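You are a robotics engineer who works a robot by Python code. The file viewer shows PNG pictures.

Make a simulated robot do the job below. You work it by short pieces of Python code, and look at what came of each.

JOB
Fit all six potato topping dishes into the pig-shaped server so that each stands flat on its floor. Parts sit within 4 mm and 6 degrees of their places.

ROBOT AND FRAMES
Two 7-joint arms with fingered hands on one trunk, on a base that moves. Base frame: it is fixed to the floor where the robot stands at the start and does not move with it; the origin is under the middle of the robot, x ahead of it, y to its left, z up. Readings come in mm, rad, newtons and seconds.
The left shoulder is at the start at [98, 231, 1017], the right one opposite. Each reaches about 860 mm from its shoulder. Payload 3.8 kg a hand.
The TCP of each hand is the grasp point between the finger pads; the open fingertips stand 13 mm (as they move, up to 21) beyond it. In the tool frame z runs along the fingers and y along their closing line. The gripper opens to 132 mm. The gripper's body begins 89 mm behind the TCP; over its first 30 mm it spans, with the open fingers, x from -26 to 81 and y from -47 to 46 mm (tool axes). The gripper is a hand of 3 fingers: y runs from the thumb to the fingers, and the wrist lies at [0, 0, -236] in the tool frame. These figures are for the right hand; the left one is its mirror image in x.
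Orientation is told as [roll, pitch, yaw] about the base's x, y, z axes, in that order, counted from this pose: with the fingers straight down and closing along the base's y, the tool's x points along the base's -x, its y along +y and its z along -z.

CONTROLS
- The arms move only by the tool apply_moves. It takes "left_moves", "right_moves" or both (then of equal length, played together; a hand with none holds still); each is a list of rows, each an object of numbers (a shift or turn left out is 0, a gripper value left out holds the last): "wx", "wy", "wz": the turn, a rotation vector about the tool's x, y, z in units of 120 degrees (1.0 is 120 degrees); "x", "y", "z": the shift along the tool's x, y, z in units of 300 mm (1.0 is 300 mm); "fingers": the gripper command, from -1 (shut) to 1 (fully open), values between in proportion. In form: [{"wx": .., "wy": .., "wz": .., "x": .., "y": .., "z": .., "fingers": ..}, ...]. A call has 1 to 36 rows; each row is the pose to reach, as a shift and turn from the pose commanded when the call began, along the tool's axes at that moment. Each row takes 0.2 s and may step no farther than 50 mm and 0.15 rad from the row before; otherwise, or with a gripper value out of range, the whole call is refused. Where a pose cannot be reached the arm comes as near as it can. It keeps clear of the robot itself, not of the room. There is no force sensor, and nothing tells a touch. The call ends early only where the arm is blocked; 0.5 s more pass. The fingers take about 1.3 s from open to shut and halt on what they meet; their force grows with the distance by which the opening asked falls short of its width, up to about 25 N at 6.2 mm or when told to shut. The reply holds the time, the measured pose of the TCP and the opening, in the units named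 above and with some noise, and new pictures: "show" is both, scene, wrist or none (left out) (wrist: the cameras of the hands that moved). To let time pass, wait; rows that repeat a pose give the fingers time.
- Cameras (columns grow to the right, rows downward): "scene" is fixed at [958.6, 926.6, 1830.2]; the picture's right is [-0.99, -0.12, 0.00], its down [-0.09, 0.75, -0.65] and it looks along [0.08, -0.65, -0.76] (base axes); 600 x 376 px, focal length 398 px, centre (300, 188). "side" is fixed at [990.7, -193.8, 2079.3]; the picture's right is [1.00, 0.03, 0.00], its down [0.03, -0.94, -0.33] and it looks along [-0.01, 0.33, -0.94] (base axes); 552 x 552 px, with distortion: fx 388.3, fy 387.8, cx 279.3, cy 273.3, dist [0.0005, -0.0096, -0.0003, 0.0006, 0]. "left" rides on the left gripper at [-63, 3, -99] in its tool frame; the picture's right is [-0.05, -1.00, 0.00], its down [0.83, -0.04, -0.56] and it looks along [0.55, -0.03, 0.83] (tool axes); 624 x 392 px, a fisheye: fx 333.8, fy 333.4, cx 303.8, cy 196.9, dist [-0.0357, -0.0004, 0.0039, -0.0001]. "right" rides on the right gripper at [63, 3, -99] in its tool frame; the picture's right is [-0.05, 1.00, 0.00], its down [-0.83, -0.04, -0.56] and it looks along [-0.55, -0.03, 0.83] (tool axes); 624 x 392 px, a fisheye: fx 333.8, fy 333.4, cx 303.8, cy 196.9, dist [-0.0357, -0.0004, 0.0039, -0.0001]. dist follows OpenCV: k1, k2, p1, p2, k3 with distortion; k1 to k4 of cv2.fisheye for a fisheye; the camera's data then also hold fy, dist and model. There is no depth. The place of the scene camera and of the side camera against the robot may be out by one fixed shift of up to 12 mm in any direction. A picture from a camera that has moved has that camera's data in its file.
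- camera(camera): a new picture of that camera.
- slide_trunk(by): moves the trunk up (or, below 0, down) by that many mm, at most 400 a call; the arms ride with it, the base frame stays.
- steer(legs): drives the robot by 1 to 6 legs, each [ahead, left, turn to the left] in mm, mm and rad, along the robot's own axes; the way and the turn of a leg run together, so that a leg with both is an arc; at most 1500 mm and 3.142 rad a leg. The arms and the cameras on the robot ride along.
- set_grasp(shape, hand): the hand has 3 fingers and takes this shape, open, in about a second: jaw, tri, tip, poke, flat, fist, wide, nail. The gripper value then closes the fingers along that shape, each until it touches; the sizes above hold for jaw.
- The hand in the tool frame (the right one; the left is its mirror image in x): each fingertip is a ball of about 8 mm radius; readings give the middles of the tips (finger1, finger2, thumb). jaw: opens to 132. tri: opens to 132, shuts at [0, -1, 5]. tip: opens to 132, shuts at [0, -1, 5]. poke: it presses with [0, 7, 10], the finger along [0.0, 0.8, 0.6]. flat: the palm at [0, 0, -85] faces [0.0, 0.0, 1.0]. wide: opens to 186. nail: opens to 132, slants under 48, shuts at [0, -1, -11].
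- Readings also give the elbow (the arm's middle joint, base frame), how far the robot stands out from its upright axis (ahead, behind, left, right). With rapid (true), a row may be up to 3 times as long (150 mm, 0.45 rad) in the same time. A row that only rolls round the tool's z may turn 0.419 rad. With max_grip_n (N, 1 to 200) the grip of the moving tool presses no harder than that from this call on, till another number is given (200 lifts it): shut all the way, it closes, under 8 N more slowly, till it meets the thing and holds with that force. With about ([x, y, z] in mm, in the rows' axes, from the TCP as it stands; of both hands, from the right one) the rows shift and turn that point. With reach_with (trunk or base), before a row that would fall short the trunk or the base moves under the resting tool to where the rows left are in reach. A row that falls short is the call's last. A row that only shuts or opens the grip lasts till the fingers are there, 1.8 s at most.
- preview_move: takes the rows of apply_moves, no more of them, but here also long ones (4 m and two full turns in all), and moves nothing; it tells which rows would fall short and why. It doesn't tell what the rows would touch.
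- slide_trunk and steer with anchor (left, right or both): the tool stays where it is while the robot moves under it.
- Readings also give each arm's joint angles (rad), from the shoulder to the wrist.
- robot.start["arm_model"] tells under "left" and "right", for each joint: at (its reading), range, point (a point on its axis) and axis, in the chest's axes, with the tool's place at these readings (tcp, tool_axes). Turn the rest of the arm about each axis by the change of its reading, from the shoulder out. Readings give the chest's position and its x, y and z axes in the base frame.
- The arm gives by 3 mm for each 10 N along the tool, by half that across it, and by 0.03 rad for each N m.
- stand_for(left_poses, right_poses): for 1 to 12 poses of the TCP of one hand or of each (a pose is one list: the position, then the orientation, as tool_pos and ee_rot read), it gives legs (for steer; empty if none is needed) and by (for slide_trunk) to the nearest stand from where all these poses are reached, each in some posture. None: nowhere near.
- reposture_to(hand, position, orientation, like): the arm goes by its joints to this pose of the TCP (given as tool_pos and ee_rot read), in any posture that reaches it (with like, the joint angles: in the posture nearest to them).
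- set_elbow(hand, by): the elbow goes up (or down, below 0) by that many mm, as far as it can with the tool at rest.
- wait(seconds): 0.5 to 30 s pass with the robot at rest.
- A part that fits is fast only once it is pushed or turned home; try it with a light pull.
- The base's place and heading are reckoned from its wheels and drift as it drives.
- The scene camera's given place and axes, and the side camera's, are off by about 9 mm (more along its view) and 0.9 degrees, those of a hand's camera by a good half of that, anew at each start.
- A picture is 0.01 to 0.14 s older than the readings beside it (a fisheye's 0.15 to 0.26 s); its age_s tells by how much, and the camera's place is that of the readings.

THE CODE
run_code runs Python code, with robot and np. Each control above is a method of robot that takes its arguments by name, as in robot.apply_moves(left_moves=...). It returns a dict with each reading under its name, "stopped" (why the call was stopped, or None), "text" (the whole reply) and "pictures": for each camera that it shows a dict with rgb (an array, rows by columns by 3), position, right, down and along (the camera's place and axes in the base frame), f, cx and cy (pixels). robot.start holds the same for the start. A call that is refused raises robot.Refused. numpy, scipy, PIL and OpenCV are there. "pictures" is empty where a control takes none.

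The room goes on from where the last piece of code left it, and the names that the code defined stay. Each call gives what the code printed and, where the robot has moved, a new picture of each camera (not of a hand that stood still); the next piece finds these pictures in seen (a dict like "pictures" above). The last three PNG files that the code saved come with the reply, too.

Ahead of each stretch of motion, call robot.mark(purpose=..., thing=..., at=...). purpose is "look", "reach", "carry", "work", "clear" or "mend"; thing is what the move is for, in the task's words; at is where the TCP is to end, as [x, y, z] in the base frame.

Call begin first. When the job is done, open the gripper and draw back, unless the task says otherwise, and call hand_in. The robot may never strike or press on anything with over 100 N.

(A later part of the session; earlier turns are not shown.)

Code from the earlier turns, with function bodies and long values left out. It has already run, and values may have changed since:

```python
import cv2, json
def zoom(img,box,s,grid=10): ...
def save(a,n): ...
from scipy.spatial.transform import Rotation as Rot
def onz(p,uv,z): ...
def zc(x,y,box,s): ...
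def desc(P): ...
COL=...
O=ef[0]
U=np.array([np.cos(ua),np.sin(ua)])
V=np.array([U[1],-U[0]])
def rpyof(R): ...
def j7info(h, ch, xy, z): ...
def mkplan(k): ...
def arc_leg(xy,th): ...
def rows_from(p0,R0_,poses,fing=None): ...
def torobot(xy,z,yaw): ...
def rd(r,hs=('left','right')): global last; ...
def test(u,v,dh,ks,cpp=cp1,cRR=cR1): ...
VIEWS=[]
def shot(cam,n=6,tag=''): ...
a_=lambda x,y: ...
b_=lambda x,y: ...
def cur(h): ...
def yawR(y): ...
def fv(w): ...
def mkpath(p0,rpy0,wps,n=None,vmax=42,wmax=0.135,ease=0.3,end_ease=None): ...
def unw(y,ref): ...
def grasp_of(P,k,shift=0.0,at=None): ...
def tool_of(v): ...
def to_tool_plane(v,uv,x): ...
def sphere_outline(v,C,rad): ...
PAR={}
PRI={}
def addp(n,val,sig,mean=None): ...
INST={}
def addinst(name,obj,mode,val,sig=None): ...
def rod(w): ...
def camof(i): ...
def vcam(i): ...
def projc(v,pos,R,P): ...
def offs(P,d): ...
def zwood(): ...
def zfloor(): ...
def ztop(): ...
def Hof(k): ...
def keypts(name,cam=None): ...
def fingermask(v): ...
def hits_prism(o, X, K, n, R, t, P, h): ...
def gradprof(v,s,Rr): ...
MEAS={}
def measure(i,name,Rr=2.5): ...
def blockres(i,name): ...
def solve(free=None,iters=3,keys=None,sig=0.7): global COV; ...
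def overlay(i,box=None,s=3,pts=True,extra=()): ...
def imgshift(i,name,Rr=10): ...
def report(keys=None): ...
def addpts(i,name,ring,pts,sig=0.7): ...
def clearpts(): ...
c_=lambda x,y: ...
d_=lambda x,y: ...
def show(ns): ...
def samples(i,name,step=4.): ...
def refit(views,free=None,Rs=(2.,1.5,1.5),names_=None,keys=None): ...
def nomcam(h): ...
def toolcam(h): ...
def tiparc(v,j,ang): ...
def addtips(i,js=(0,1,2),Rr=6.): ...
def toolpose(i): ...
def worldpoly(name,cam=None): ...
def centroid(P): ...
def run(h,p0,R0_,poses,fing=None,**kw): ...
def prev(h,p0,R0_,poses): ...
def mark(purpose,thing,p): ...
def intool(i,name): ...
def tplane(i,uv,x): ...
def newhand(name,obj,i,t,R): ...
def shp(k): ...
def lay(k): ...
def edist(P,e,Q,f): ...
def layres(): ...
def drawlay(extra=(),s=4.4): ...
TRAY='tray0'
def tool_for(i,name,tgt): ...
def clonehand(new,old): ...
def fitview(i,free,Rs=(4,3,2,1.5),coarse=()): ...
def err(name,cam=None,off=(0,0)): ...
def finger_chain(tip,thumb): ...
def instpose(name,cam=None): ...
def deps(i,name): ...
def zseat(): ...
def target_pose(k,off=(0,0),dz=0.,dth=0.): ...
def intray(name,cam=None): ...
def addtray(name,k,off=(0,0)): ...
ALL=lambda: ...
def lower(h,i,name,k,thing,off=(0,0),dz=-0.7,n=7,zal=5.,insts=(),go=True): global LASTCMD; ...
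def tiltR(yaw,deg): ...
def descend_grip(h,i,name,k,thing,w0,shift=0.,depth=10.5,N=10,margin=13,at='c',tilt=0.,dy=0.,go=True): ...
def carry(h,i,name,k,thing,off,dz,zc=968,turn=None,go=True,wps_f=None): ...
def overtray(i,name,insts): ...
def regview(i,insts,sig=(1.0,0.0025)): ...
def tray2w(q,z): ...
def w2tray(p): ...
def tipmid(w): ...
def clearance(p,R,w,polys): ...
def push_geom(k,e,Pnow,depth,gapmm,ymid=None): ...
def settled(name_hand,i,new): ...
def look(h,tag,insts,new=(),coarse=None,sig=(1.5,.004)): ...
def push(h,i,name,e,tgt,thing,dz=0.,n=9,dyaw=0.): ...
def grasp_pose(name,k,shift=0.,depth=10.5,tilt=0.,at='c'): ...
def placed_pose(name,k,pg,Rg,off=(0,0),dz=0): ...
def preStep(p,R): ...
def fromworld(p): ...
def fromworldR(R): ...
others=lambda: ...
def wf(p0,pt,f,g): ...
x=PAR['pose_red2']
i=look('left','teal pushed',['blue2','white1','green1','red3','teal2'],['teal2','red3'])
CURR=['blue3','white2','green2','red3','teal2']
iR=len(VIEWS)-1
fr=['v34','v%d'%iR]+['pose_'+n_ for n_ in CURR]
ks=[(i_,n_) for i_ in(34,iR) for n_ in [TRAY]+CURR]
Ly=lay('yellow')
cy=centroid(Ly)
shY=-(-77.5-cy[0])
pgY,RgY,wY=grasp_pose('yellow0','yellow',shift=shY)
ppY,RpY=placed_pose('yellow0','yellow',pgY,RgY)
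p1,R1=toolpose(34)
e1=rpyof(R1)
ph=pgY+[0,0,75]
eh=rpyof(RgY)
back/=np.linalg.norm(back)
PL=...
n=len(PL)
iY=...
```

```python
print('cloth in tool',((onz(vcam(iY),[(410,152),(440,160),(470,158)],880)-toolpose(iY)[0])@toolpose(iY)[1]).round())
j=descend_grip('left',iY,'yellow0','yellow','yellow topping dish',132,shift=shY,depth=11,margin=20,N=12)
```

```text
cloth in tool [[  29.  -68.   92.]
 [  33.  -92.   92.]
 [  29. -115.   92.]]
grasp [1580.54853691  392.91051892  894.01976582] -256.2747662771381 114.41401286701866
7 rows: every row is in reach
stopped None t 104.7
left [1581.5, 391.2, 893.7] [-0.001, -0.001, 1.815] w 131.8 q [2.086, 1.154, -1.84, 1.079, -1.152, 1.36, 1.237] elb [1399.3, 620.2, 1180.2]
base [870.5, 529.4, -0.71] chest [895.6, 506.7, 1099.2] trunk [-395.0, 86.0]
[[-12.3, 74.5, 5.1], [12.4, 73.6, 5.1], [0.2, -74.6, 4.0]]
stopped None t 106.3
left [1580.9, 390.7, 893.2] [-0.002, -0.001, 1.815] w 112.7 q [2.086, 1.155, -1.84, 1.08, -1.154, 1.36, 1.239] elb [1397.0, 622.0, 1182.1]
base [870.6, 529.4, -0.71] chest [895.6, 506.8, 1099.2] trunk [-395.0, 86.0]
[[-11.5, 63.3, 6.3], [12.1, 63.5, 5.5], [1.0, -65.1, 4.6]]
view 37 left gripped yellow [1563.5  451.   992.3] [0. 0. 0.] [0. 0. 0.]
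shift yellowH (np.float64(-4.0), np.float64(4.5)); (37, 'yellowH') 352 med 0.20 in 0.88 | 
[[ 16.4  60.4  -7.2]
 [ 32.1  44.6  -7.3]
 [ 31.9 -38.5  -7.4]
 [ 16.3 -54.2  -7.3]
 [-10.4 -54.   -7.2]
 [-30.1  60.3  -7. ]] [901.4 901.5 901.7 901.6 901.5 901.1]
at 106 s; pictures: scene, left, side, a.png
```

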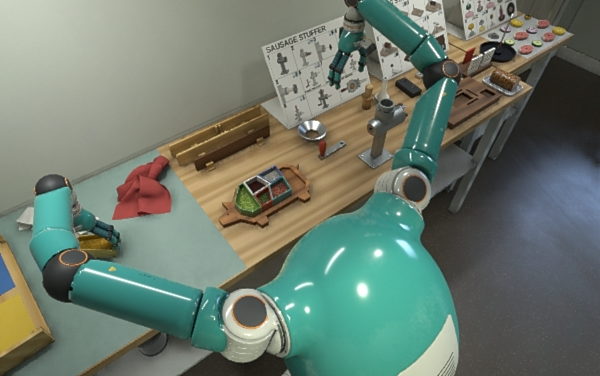

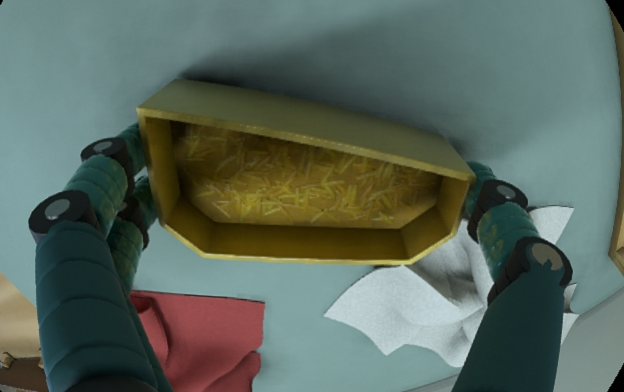

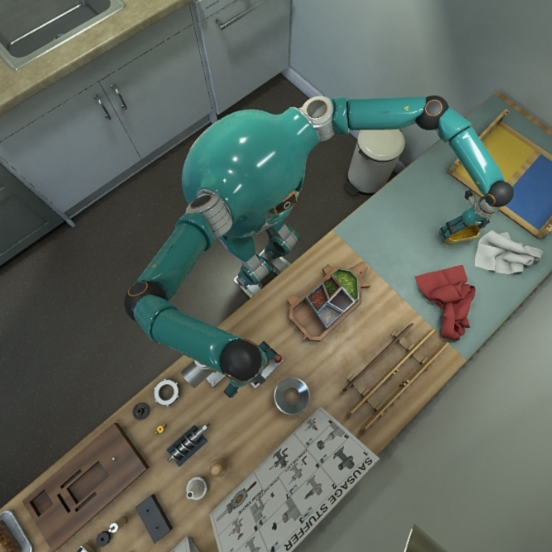

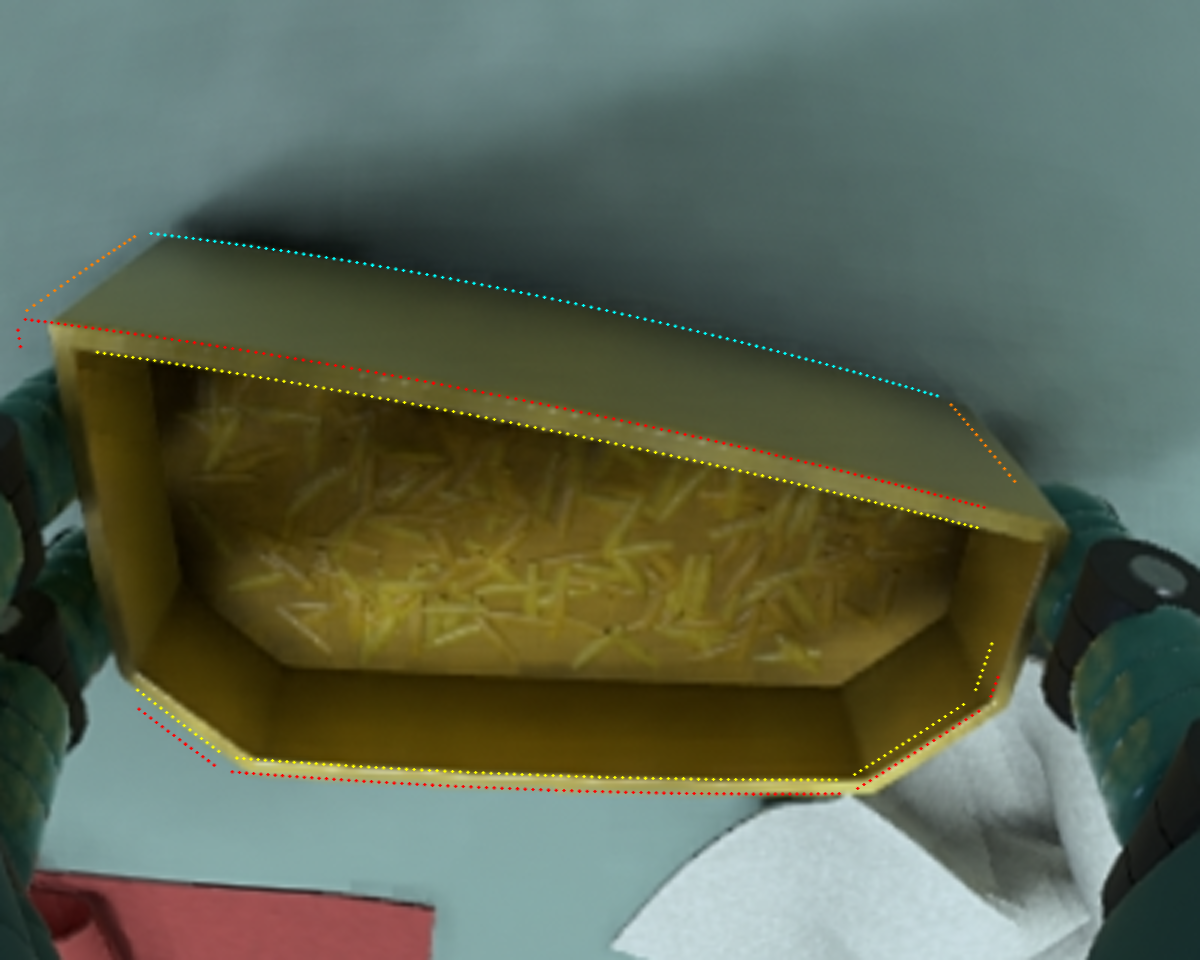

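```python
e_=lambda x,y: zc(x,y,(120,0),3)
YC=[e_(46,321),e_(121,677),e_(243,771),e_(873,795),e_(1008,701),e_(1066,525)]
addpts(37,'yellowH',0,YC);solve(['pose_yellowH'],4,keys=[]);clearpts()
_fm=fingermask
def fingermask(v):
    m=_fm(v)
    if v['cam']=='left' and v['tag'].find('yellow')>=0 and v['read']['left_gripper_width']<120:
        keep=np.zeros_like(m);cv2.fillPoly(keep,[np.int32(YC)],1);m[cv2.dilate(keep,np.ones((5,5),np.uint8))>0]=0
    return m
VIEWS[37]['mask']=fingermask(VIEWS[37])
fitview(37,['pose_yellowH'],Rs=(2,1.5));refit(ALL(),Rs=(1.5,1.5));report([(37,'yellowH')]);print(intool(37,'yellowH').round(1),*desc(shp('yellow')));show(['gap'])
save(overlay(37,(120,50,520,290),3),'b.png')
```

```text
(37, 'yellowH') 488 med 0.18 in 0.92 | 
(37, 'yellowH') 486 med 0.17 in 0.92 | 
[[ 17.5  56.9  -6.1]
 [ 33.1  41.2  -6.2]
 [ 32.8 -42.1  -6.6]
 [ 17.2 -57.6  -6.7]
 [ -9.6 -57.4  -6.6]
 [-29.1  56.8  -6.1]] c [ 0. -0.] L [ 22.1  83.3  21.9  26.9 115.9  46.6] ang [134. 135. 135. 135. 100.  81.] area 5737
gap [1.89 2.33] +- [0.241 0.178]
at 106 s; pictures: b.png
```

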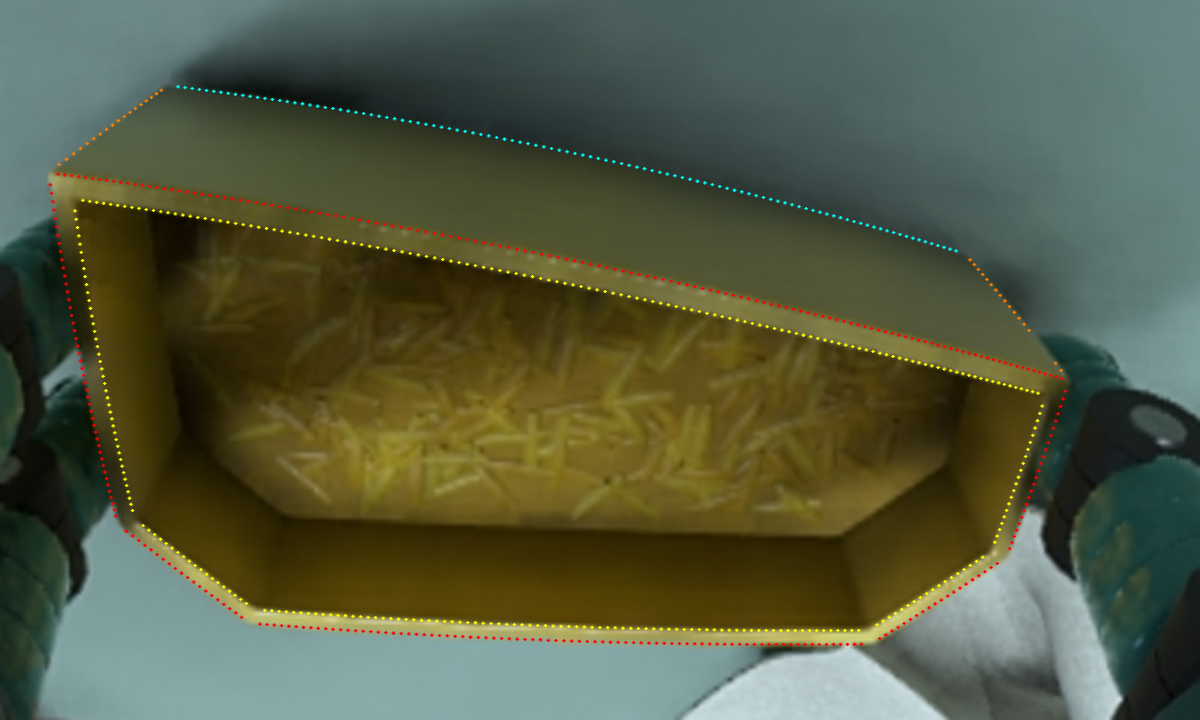

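```python
def wf(p0,pt,f,g):
    zc=970
    return [(p0+[0,0,32],f(0)),(g(.08,zc-6),f(.1)),(g(.5,zc+3),f(.62)),(g(.95,zc),f(.98)),(g(1,pt[2]+16),f(1)),(pt,f(1))]
i=carry('left',37,'yellowH','yellow','yellow topping dish',(-8,0),23,wps_f=wf)
if i:
    CURR=['teal2','blue3','white2','red3','green2']
    clonehand('yellowH2','yellowH');regview(i,['yellowH2',TRAY]+CURR,(2.,.006))
    for n_ in('teal2','blue3'):print(imgshift(i,n_,12))
    solve(['v%d'%i],3,[(i,'teal2'),(i,'blue3')],sig=2);fitview(i,['v%d'%i,'pose_yellowH2'])
    refit(ALL(),Rs=(2,1.5));report([k for k in MEAS if k[0]==i]);show(['v%d'%i])
    for n_ in CURR:err(n_)
    err('yellowH2',camof(i));print(intool(i,'yellowH2').round(1));save(overlay(i,None,2),'a.png')
```

```text
[1066.47562191   75.47354715  923.91394264] -61.03916578473541
22 rows: every row is in reach
stopped None t 111.1
left [1063.1, 78.3, 923.3] [-0.005, 0.004, 0.752] w 111.9 q [2.388, 0.068, -1.606, 0.972, -1.112, 1.414, 1.237] elb [1177.0, 351.0, 1191.5]
base [870.5, 529.4, -0.71] chest [896.0, 506.6, 1096.4] trunk [-395.0, 86.0]
[[-11.7, 62.6, 5.8], [11.8, 61.9, 6.0], [-0.9, -64.2, 4.9]]
view 38 left yellow over tray [1107.   124.2 1022.9] [0. 0. 0.] [0. 0. 0.]
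(np.float64(10.5), np.float64(-4.0))
(np.float64(3.0), np.float64(-1.5))
(38, 'yellowH2') 483 med 0.19 in 0.93 | (38, 'tray0') 35 med 0.30 in 0.77 | (38, 'teal2') 111 med 0.50 in 0.57 | (38, 'blue3') 157 med 0.26 in 0.89 | 
(38, 'teal2') 120 med 0.52 in 0.59 | (38, 'blue3') 156 med 0.21 in 0.92 | (38, 'yellowH2') 482 med 0.17 in 0.93 | (38, 'tray0') 35 med 0.30 in 0.80 | 
v38 [-2.3124e+00  5.5200e-02 -1.9070e-01  2.0000e-04 -6.3000e-03  9.4000e-03] +- [0.757 0.712 0.325 0.003 0.003 0.002]
teal2 off [-0.3  -1.16] deg -0.98 corner z [-0. -0. -0. -0.]
blue3 off [ 0.52 -0.46] deg 0.27 corner z [0. 0. 0. 0.]
white2 off [ 1.94 -0.25] deg -0.95 corner z [-0. -0. -0. -0.]
red3 off [-0.96 -0.01] deg -0.29 corner z [0. 0. 0. 0.]
green2 off [ 1.41 -0.1 ] deg 0.07 corner z [-0. -0. -0. -0. -0. -0.]
yellowH2 off [-9.68  3.8 ] deg 0.67 corner z [22.9 22.9 23.7 24.  24.3 23.4]
[[ 17.7  56.5  -6. ]
 [ 33.3  40.8  -5.8]
 [ 33.1 -42.4  -5.8]
 [ 17.7 -57.9  -5.9]
 [ -9.2 -57.8  -6.2]
 [-28.9  56.4  -6.5]]
at 111 s; pictures: scene, left, side, a.png
```

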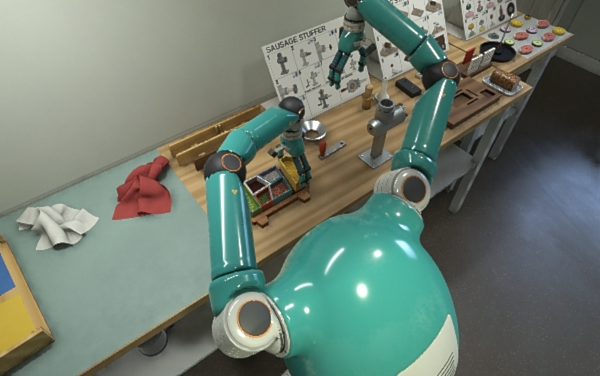

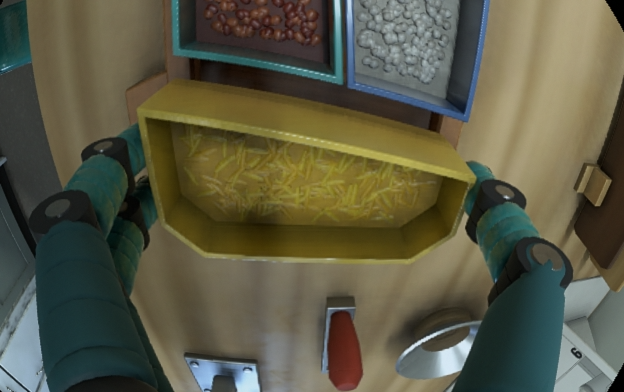

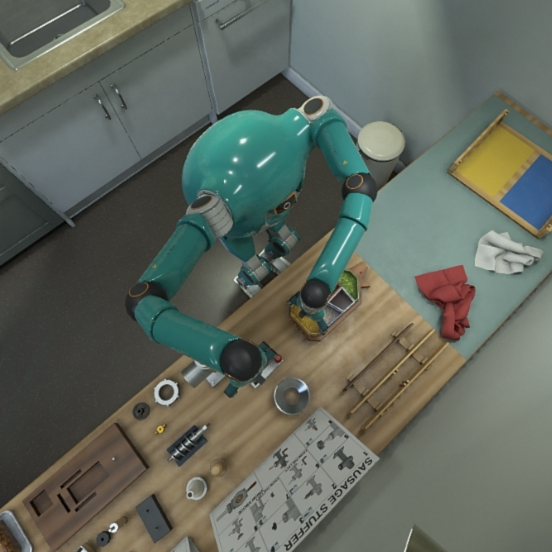

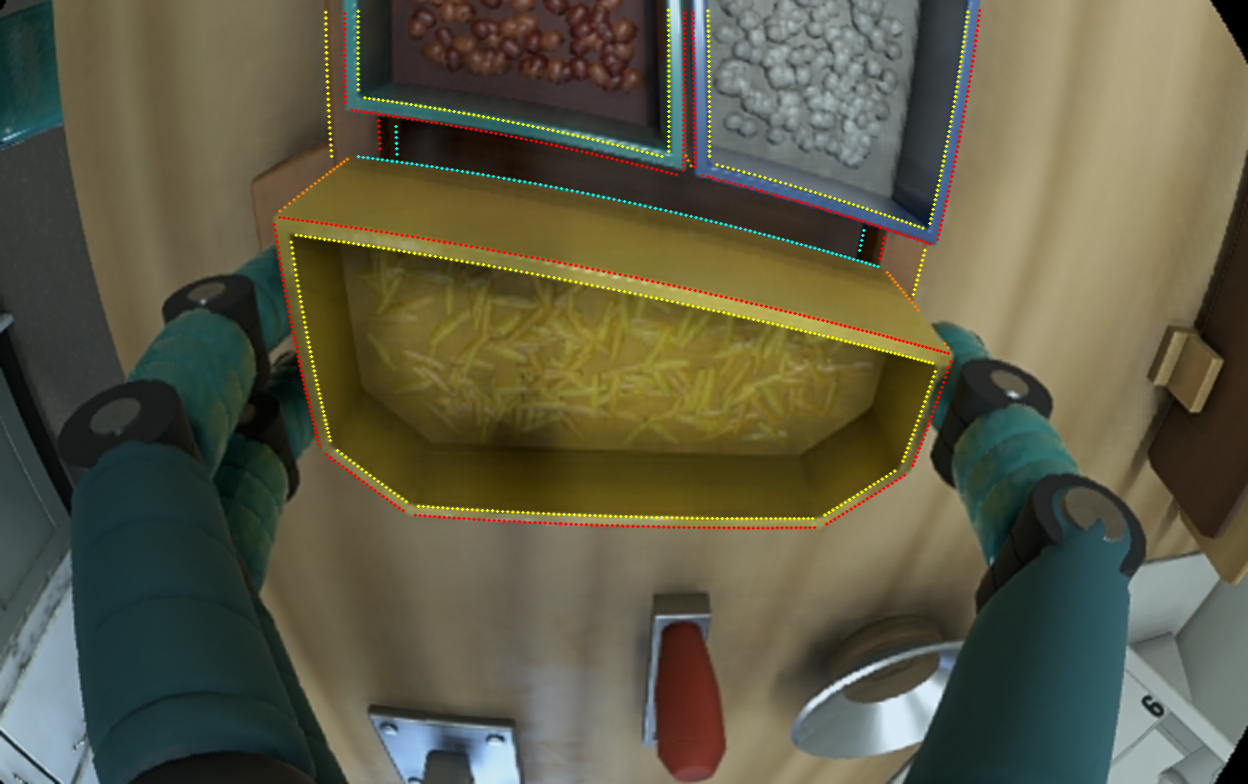

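```python
addinst('teal3','teal','tray',PAR['pose_teal2'],[2,2,.03]);CURR=['teal3','blue3','white2','red3','green2']
MEAS.pop((38,'teal2'));VIEWS[38]['insts']=['yellowH2',TRAY]+CURR;PAR['v38'][3:]*=.3
fitview(38,['v38','pose_teal3'],Rs=(3,2));refit(ALL(),Rs=(2,1.5));report([k for k in MEAS if k[0]==38]);show(['v38'])
for n_ in CURR:err(n_)
err('yellowH2',camof(38))
shot('right',tag='y over tray');iR=len(VIEWS)-1
t,Rd=instpose('yellowH2',camof(38));rv=Rot.from_matrix(Rd@rod([0,0,-np.arctan2(Rd[1,0],Rd[0,0])])).as_rotvec()
addinst('yellowF','yellow','free',np.r_[t,rv[0],rv[1],np.arctan2(Rd[1,0],Rd[0,0])],[3,3,.5,.005,.005,.03])
regview(iR,[TRAY,'yellowF']+CURR);PAR['v%d'%iR][:]=PAR['v35']
refit([iR],['v%d'%iR],Rs=(2,1.5),names_=[TRAY],keys=[(iR,TRAY)])
box=(440,0,624,150);save(np.hstack([zoom(VIEWS[iR]['rgb'],box,4),overlay(iR,box,4)]),'b.png');save(overlay(38,(120,0,520,200),3),'a.png')
```

```text
(38, 'yellowH2') 486 med 0.17 in 0.92 | (38, 'tray0') 35 med 0.28 in 0.86 | (38, 'teal3') 139 med 0.14 in 0.88 | (38, 'blue3') 158 med 0.23 in 0.95 | 
(38, 'blue3') 157 med 0.23 in 0.96 | (38, 'yellowH2') 483 med 0.17 in 0.93 | (38, 'tray0') 36 med 0.35 in 0.81 | (38, 'teal3') 139 med 0.16 in 0.89 | 
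v38 [-1.622   0.5574 -0.127  -0.0018 -0.0046  0.0018] +- [0.783 0.745 0.328 0.003 0.004 0.003]
teal3 off [ 0.79 -0.94] deg -0.13 corner z [0. 0. 0. 0.]
blue3 off [ 0.64 -0.67] deg 0.10 corner z [0. 0. 0. 0.]
white2 off [ 2.01 -0.32] deg -0.90 corner z [-0. -0. -0. -0.]
red3 off [-0.91  0.03] deg -0.24 corner z [0. 0. 0. 0.]
green2 off [1.48 0.01] deg 0.11 corner z [-0. -0. -0. -0. -0. -0.]
yellowH2 off [-9.08  4.2 ] deg 0.24 corner z [23.3 23.3 24.1 24.3 24.5 23.6]
view 39 right y over tray [ 867.4  -69.2 1249.1] [0. 0. 0.] [0. 0. 0.]
at 111 s; pictures: b.png, a.png
```

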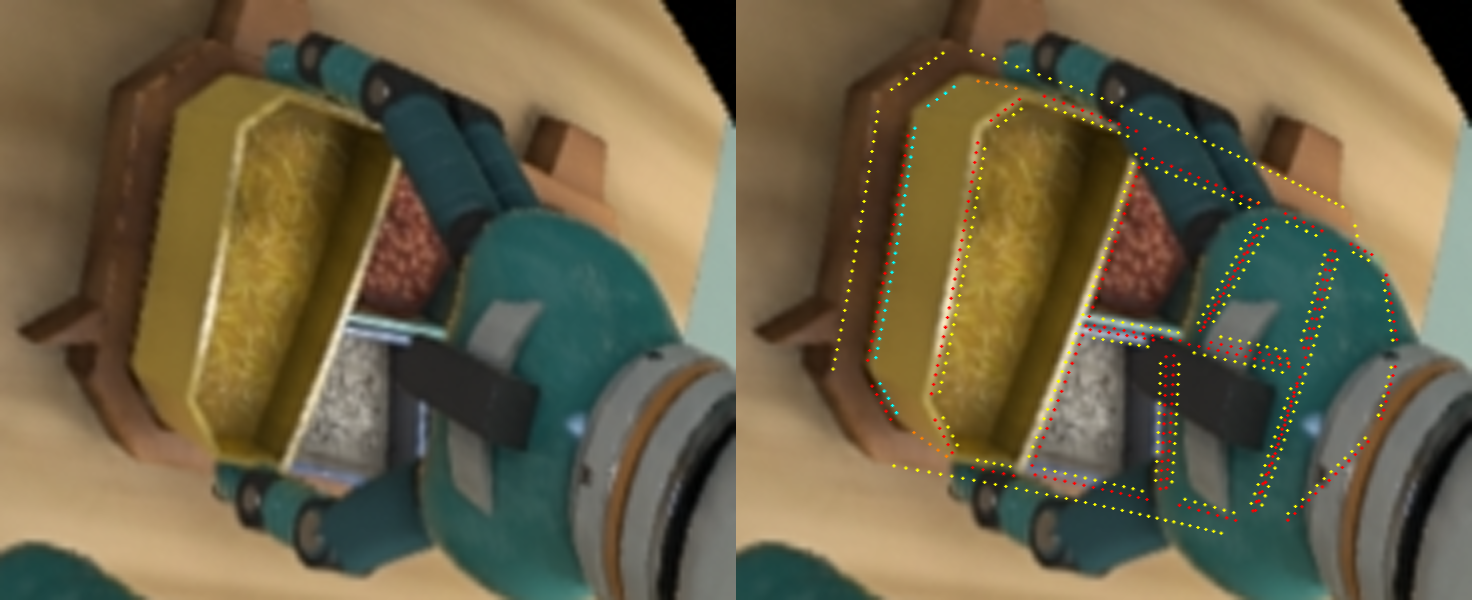

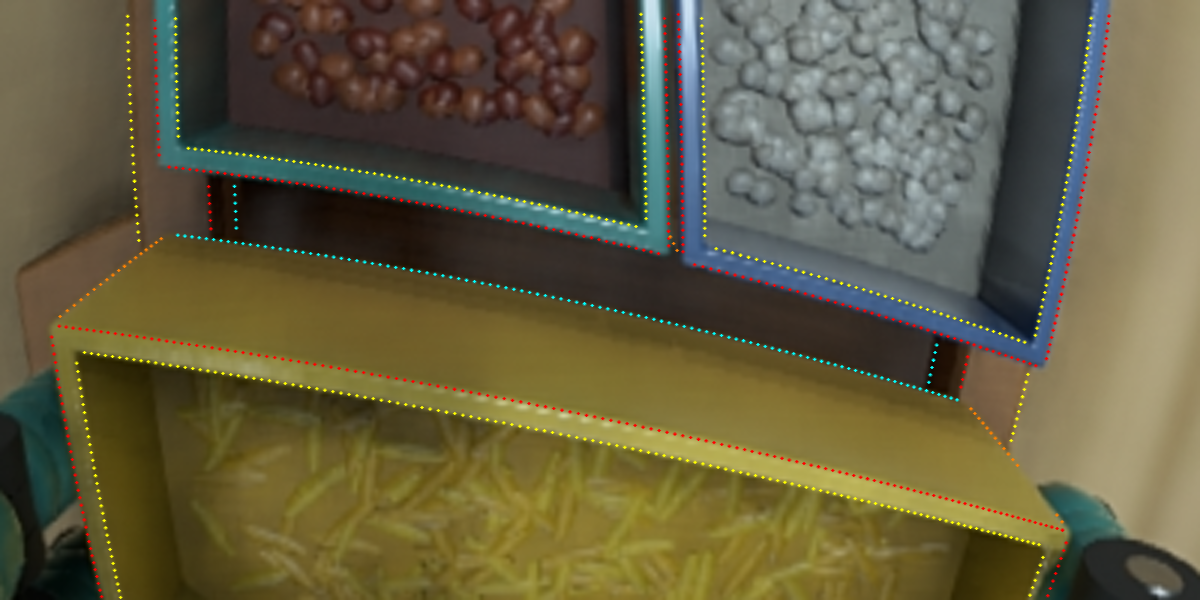

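```python
VIEWS[iR]['insts']=[];MEAS.pop((iR,TRAY),None)
p0,R0_=toolpose(38);d,th=err('yellowH2',camof(38),(0.3,0))
P=[tool_for(38,'yellowH2',target_pose('yellow',np.array([0.3,0])+d*a,dz=z)) for a,z in((.8,23),(.45,21),(.12,18.5),(0,16.5),(0,16))]
if prev('left',p0,R0_,P):
    mark('carry','yellow topping dish',fromworld(tool_for(38,'yellowH2',target_pose('yellow'))[0]));run('left',p0,R0_,P)
    shot('left',tag='yellow at mouth');i=len(VIEWS)-1
    clonehand('yellowH3','yellowH2');regview(i,['yellowH3',TRAY]+CURR,(2.,.005));PAR['v%d'%i][:]=PAR['v38']
    for n_ in('teal3','blue3'):print(imgshift(i,n_,10))
    solve(['v%d'%i],3,[(i,'teal3'),(i,'blue3')],sig=2);fitview(i,['v%d'%i,'pose_yellowH3']);show(['v%d'%i])
    err('yellowH3',camof(i));save(overlay(i,(100,0,540,300),3),'a.png')
```

```text
yellowH2 off [-9.38  4.2 ] deg 0.24 corner z [23.3 23.3 24.1 24.3 24.5 23.6]
5 rows: every row is in reach
stopped None t 112.3
left [1071.3, 82.1, 916.6] [0.01, 0.008, 0.747] w 111.9 q [2.365, 0.098, -1.611, 1.0, -1.115, 1.403, 1.223] elb [1191.4, 354.9, 1187.9]
base [870.6, 529.4, -0.71] chest [896.0, 506.6, 1096.4] trunk [-395.0, 86.0]
[[-11.7, 62.6, 5.8], [11.8, 61.9, 6.0], [-0.9, -64.2, 4.9]]
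view 40 left yellow at mouth [1118.6  126.7 1014. ] [0. 0. 0.] [0. 0. 0.]
(np.float64(1.5), np.float64(-0.5))
(np.float64(2.5), np.float64(0.0))
(40, 'yellowH3') 403 med 0.19 in 0.93 | (40, 'tray0') 5 med 0.47 in 0.80 | (40, 'teal3') 172 med 0.16 in 0.94 | (40, 'blue3') 192 med 0.26 in 0.92 | 
v40 [-2.2709e+00  4.2410e-01 -8.6960e-01  2.0000e-04 -3.6000e-03  2.6000e-03] +- [0.287 0.245 0.073 0.002 0.002 0.001]
yellowH3 off [0.14 0.37] deg -0.12 corner z [14.9 14.7 13.9 13.9 14.  15.2]
at 112 s; pictures: scene, left, side, a.png
```

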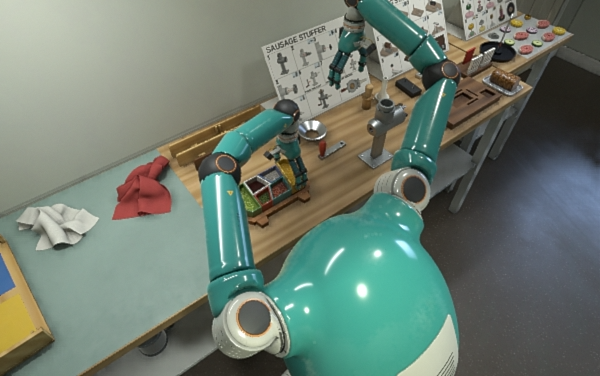

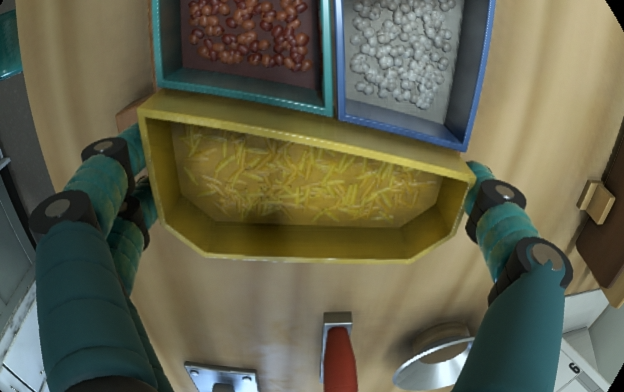

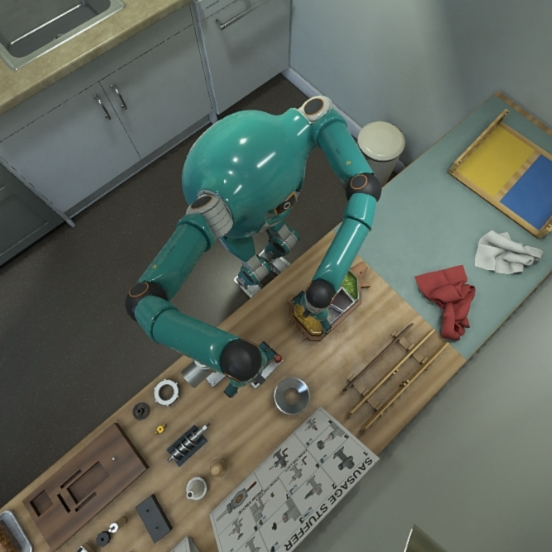

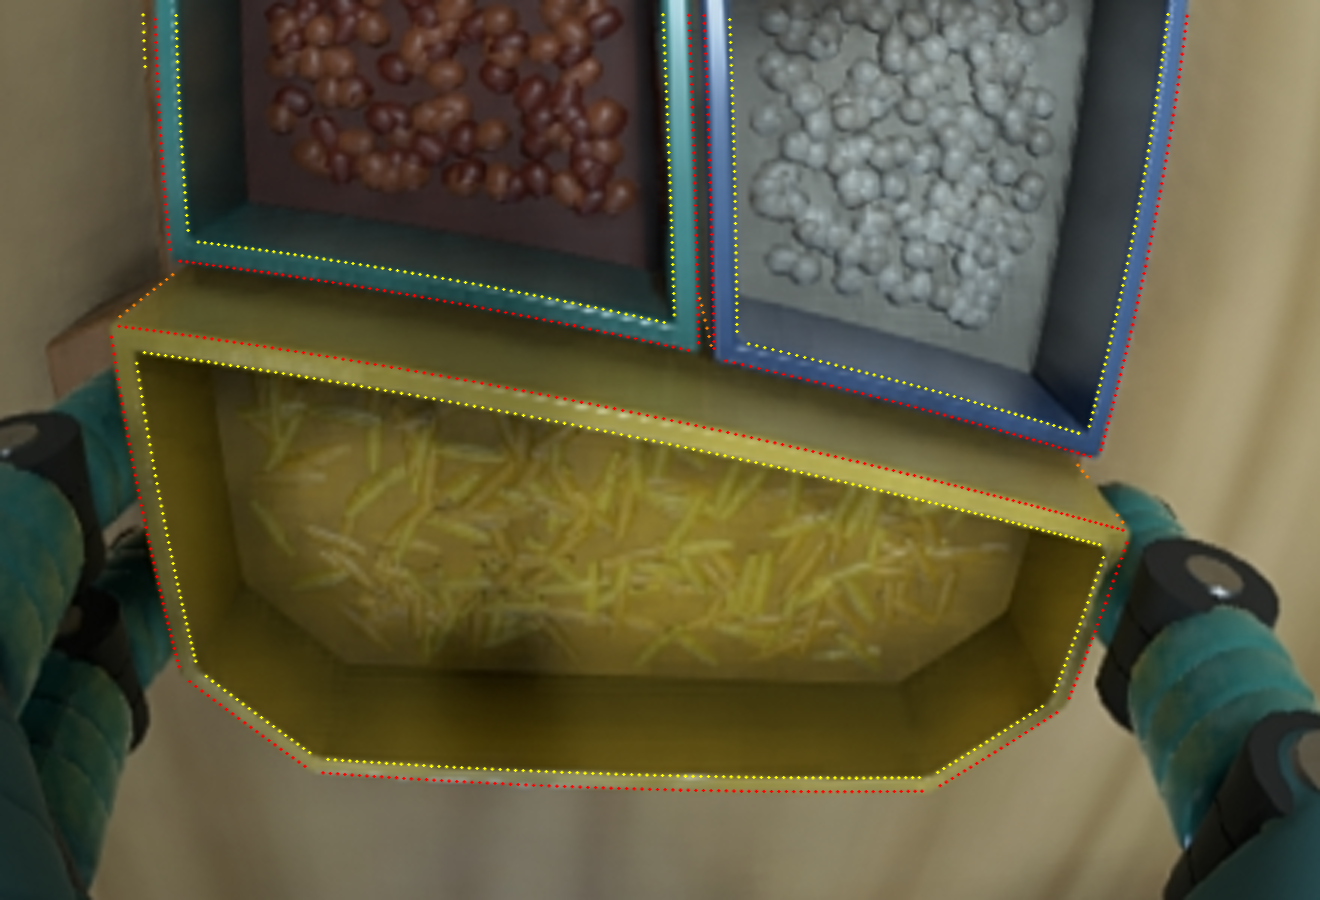

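```python
p0,R0_=toolpose(i)
P=[tool_for(i,'yellowH3',target_pose('yellow',(0.3,0),dz=z)) for z in(13,10,6.5,3.5,1,-0.6)]
if prev('left',p0,R0_,P):
    mark('carry','yellow topping dish',fromworld(P[-1][0]));run('left',p0,R0_,P)
    shot('left',tag='yellow down');j=len(VIEWS)-1
    clonehand('yellowH4','yellowH3');regview(j,['yellowH4',TRAY]+CURR,(2.,.005));PAR['v%d'%j][:]=PAR['v%d'%i]
    for n_ in('teal3','blue3'):print(imgshift(j,n_,10))
    solve(['v%d'%j],3,[(j,'teal3'),(j,'blue3')],sig=2);fitview(j,['v%d'%j,'pose_yellowH4']);show(['v%d'%j])
    err('yellowH4',camof(j));print(toolpose(j)[0]-P[-1][0]);save(overlay(j,(100,0,540,300),3),'a.png')
```

```text
6 rows: every row is in reach
stopped None t 113.7
left [1074.2, 80.9, 902.2] [-0.003, 0.015, 0.749] w 111.9 q [2.346, 0.101, -1.625, 1.028, -1.136, 1.363, 1.241] elb [1191.0, 357.0, 1181.9]
base [870.6, 529.4, -0.71] chest [896.0, 506.7, 1096.5] trunk [-395.0, 86.0]
[[-11.7, 62.6, 5.8], [11.8, 61.9, 6.0], [-0.9, -64.2, 4.9]]
view 41 left yellow down [1117.9  126.3  999.9] [0. 0. 0.] [0. 0. 0.]
(np.float64(0.0), np.float64(8.5))
(np.float64(0.5), np.float64(8.5))
(41, 'yellowH4') 397 med 0.17 in 0.95 | (41, 'teal3') 196 med 0.17 in 0.94 | (41, 'blue3') 199 med 0.32 in 0.82 | 
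v41 [-0.6828  2.0843 -1.6066  0.0026 -0.0043  0.0044] +- [0.214 0.194 0.06  0.002 0.002 0.001]
yellowH4 off [ 0.92 -0.43] deg 0.02 corner z [0.2 0.2 0.3 0.3 0.3 0.1]
[0.75836404 0.10242794 0.8316808 ]
at 114 s; pictures: scene, left, side, a.png
```

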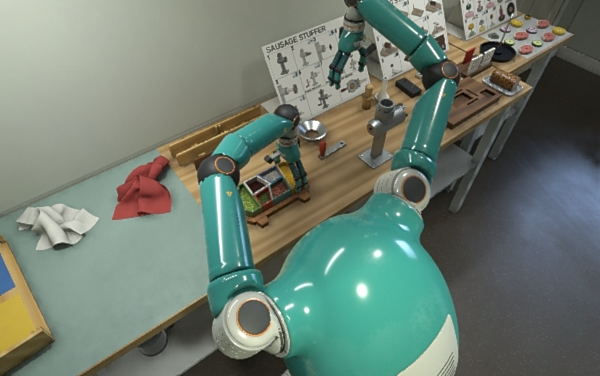

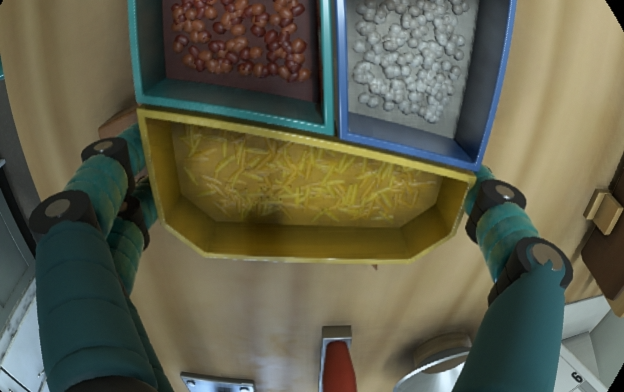

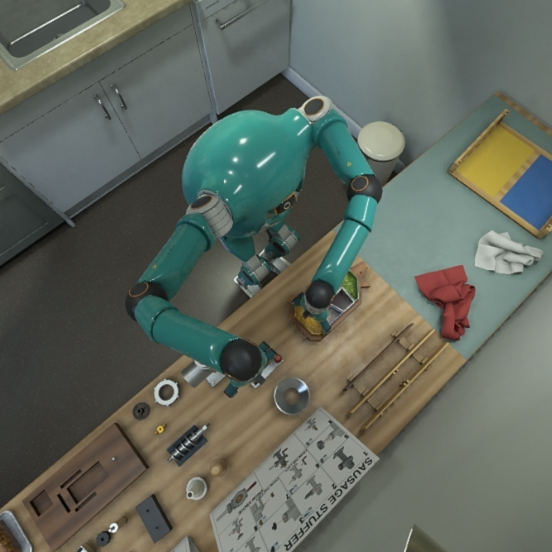

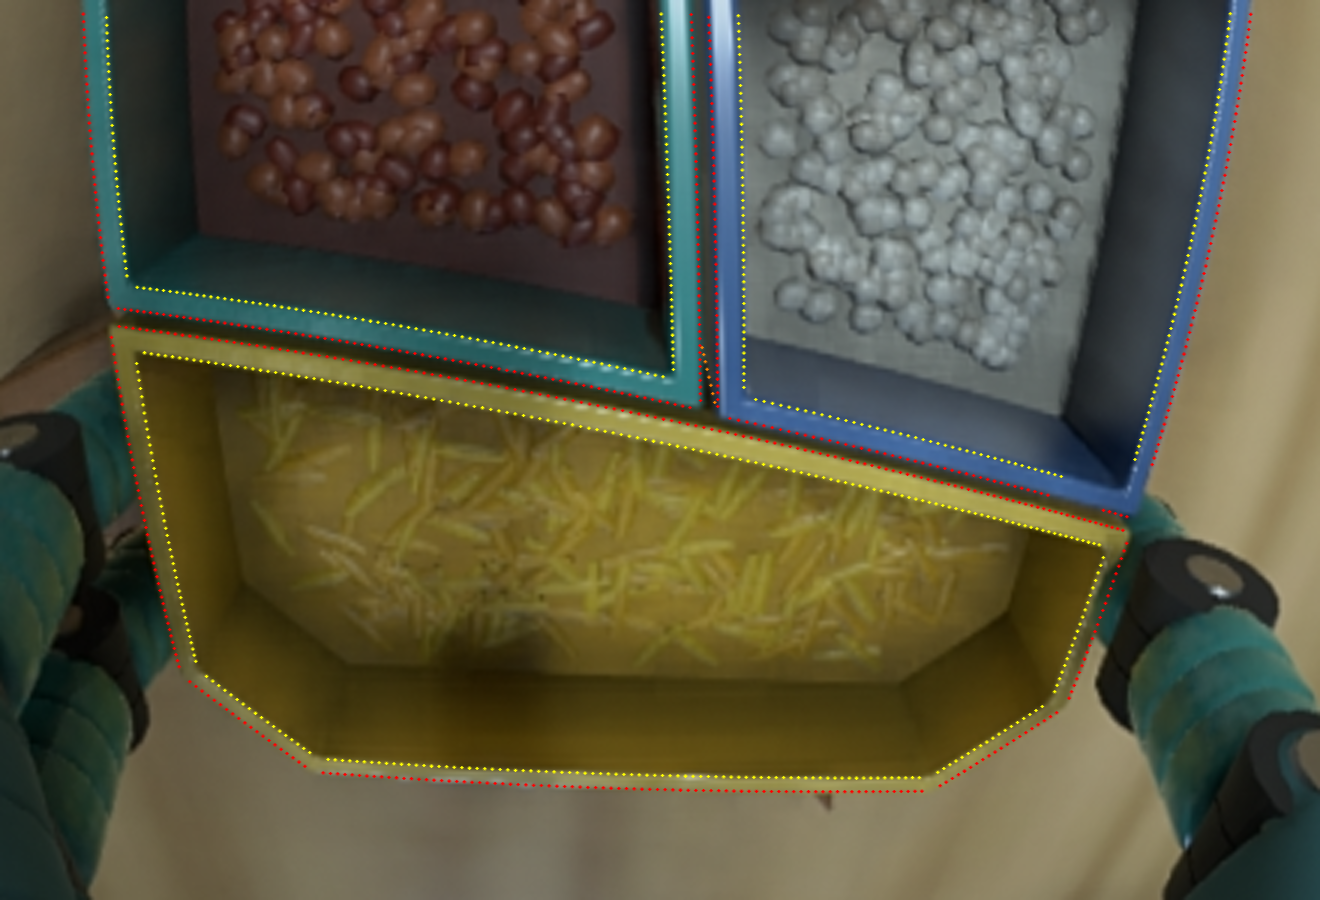

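```python
settled('yellowH4',j,'yellow1');CURR=['yellow1']+CURR
p1,R1=toolpose(j);e1=rpyof(R1);pe=np.r_[O-85*U+170*V,1055];ee=np.array([0,0,e1[2]])
P=mkpath(p1,e1,[(p1+[0,0,40],e1),(np.r_[p1[:2]*.8+pe[:2]*.2,1005],ee),(pe,ee)],ease=.3)
PL=[(p1,R1)]+P;rowsL=rows_from(p1,R1,PL,[1]*len(PL));rowsR=[{'fingers':1.0} for _ in PL]
t=robot.preview_move(left_moves=rowsL)['text'];print(t[:60])
if 'every row' in t:
    mark('clear','yellow topping dish',fromworld(pe))
    r=robot.apply_moves(left_moves=[{'fingers':1.0}],right_moves=[{'fingers':1.0}]);rd(r)
    r=robot.apply_moves(left_moves=rowsL[1:]);rd(r)
    shot('left',tag='final');iF=len(VIEWS)-1;shot('right',tag='final');iG=len(VIEWS)-1
    FIN=[]
    for n_ in CURR:
        k=INST[n_][0];addinst(k+'Z',k,'tray',PAR['pose_'+n_],[3,3,.05]);FIN.append(k+'Z')
    regview(iF,[TRAY]+FIN,(2.,.005));regview(iG,[TRAY]+FIN,(2.,.005));PAR['v%d'%iG][:]=PAR['v35']
    print(imgshift(iF,TRAY,8),imgshift(iF,'whiteZ',8),imgshift(iF,'yellowZ',8));solve(['v%d'%iF],3,[(iF,TRAY),(iF,'whiteZ'),(iF,'yellowZ')],sig=2)
    ks=[(i_,n_) for i_ in(iF,iG) for n_ in[TRAY]+FIN]
    refit([iF,iG],['v%d'%iF,'v%d'%iG],Rs=(2,1.5),keys=ks);refit([iF,iG],['v%d'%iF,'v%d'%iG]+['pose_'+n_ for n_ in FIN],Rs=(2,1.5,1.5),keys=ks);report(ks)
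    for n_ in FIN:err(n_)
    save(np.hstack([zoom(VIEWS[iF]['rgb'],(190,20,430,340),3),overlay(iF,(190,20,430,340),3)]),'a.png')
    box=(440,0,624,150);save(np.hstack([zoom(VIEWS[iG]['rgb'],box,4),overlay(iG,box,4)]),'b.png')
```

```text
every row is in reach
left fingertips at the last pose, as n
stopped None t 114.9
left [1074.1, 80.6, 900.9] [-0.003, 0.015, 0.749] w 131.9 q [2.344, 0.099, -1.627, 1.03, -1.138, 1.361, 1.241] elb [1193.3, 356.1, 1182.7]
right [913.0, -111.7, 1151.8] [0.003, -0.002, -0.707] w 131.8 q [2.635, 1.669, -1.717, 1.391, 1.918, -2.019, -1.288] elb [683.2, 22.6, 1249.3]
base [870.6, 529.4, -0.71] chest [896.0, 506.7, 1096.4] trunk [-395.0, 86.0]
stopped None t 117.3
left [1215.2, 213.1, 1052.1] [0.002, 0.004, 0.748] w 131.9 q [2.471, 0.738, -1.532, 1.515, -1.044, 1.567, 1.166] elb [1317.5, 496.9, 1275.4]
right [912.9, -111.6, 1151.8] [0.003, -0.002, -0.707] w 131.8 q [2.632, 1.67, -1.719, 1.395, 1.918, -2.016, -1.288] elb [682.8, 21.8, 1250.4]
base [870.5, 529.4, -0.71] chest [897.5, 507.3, 1097.6] trunk [-395.0, 86.0]
view 42 left final [1261.   259.7 1151.2] [0. 0. 0.] [0. 0. 0.]
view 43 right final [ 867.2  -69.1 1249.1] [0. 0. 0.] [0. 0. 0.]
(np.float64(1.0), np.float64(-4.0)) (np.float64(0.5), np.float64(-2.5)) (np.float64(0.0), np.float64(-2.0))
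(42, 'tray0') 123 med 0.23 in 0.75 | (42, 'yellowZ') 120 med 0.22 in 0.93 | (42, 'tealZ') 102 med 0.24 in 0.94 | (42, 'blueZ') 92 med 0.19 in 0.91 | (42, 'whiteZ') 117 med 0.22 in 0.97 | (42, 'redZ') 83 med 0.40 in 0.70 | (42, 'greenZ') 196 med 0.20 in 0.87 | (43, 'tray0') 93 med 0.23 in 0.95 | (43, 'yellowZ') 109 med 0.12 in 0.99 | (43, 'tealZ') 66 med 0.22 in 0.92 | (43, 'blueZ') 62 med 0.26 in 0.77 | (43, 'whiteZ') 59 med 0.23 in 0.81 | (43, 'redZ') 49 med 0.58 in 0.53 | (43, 'greenZ') 75 med 0.47 in 0.60 | 
yellowZ off [ 0.67 -0.09] deg -0.17 corner z [0. 0. 0. 0. 0. 0.]
tealZ off [ 0.92 -0.67] deg -0.16 corner z [0. 0. 0. 0.]
blueZ off [ 0.09 -0.45] deg 0.22 corner z [0. 0. 0. 0.]
whiteZ off [1.44 0.04] deg -0.71 corner z [-0. -0. -0. -0.]
redZ off [-2.74 -0.32] deg 0.24 corner z [0. 0. 0. 0.]
greenZ off [0.27 0.56] deg -0.13 corner z [-0. -0. -0. -0. -0. -0.]
at 117 s; pictures: scene, right, left, side, a.png, b.png
```

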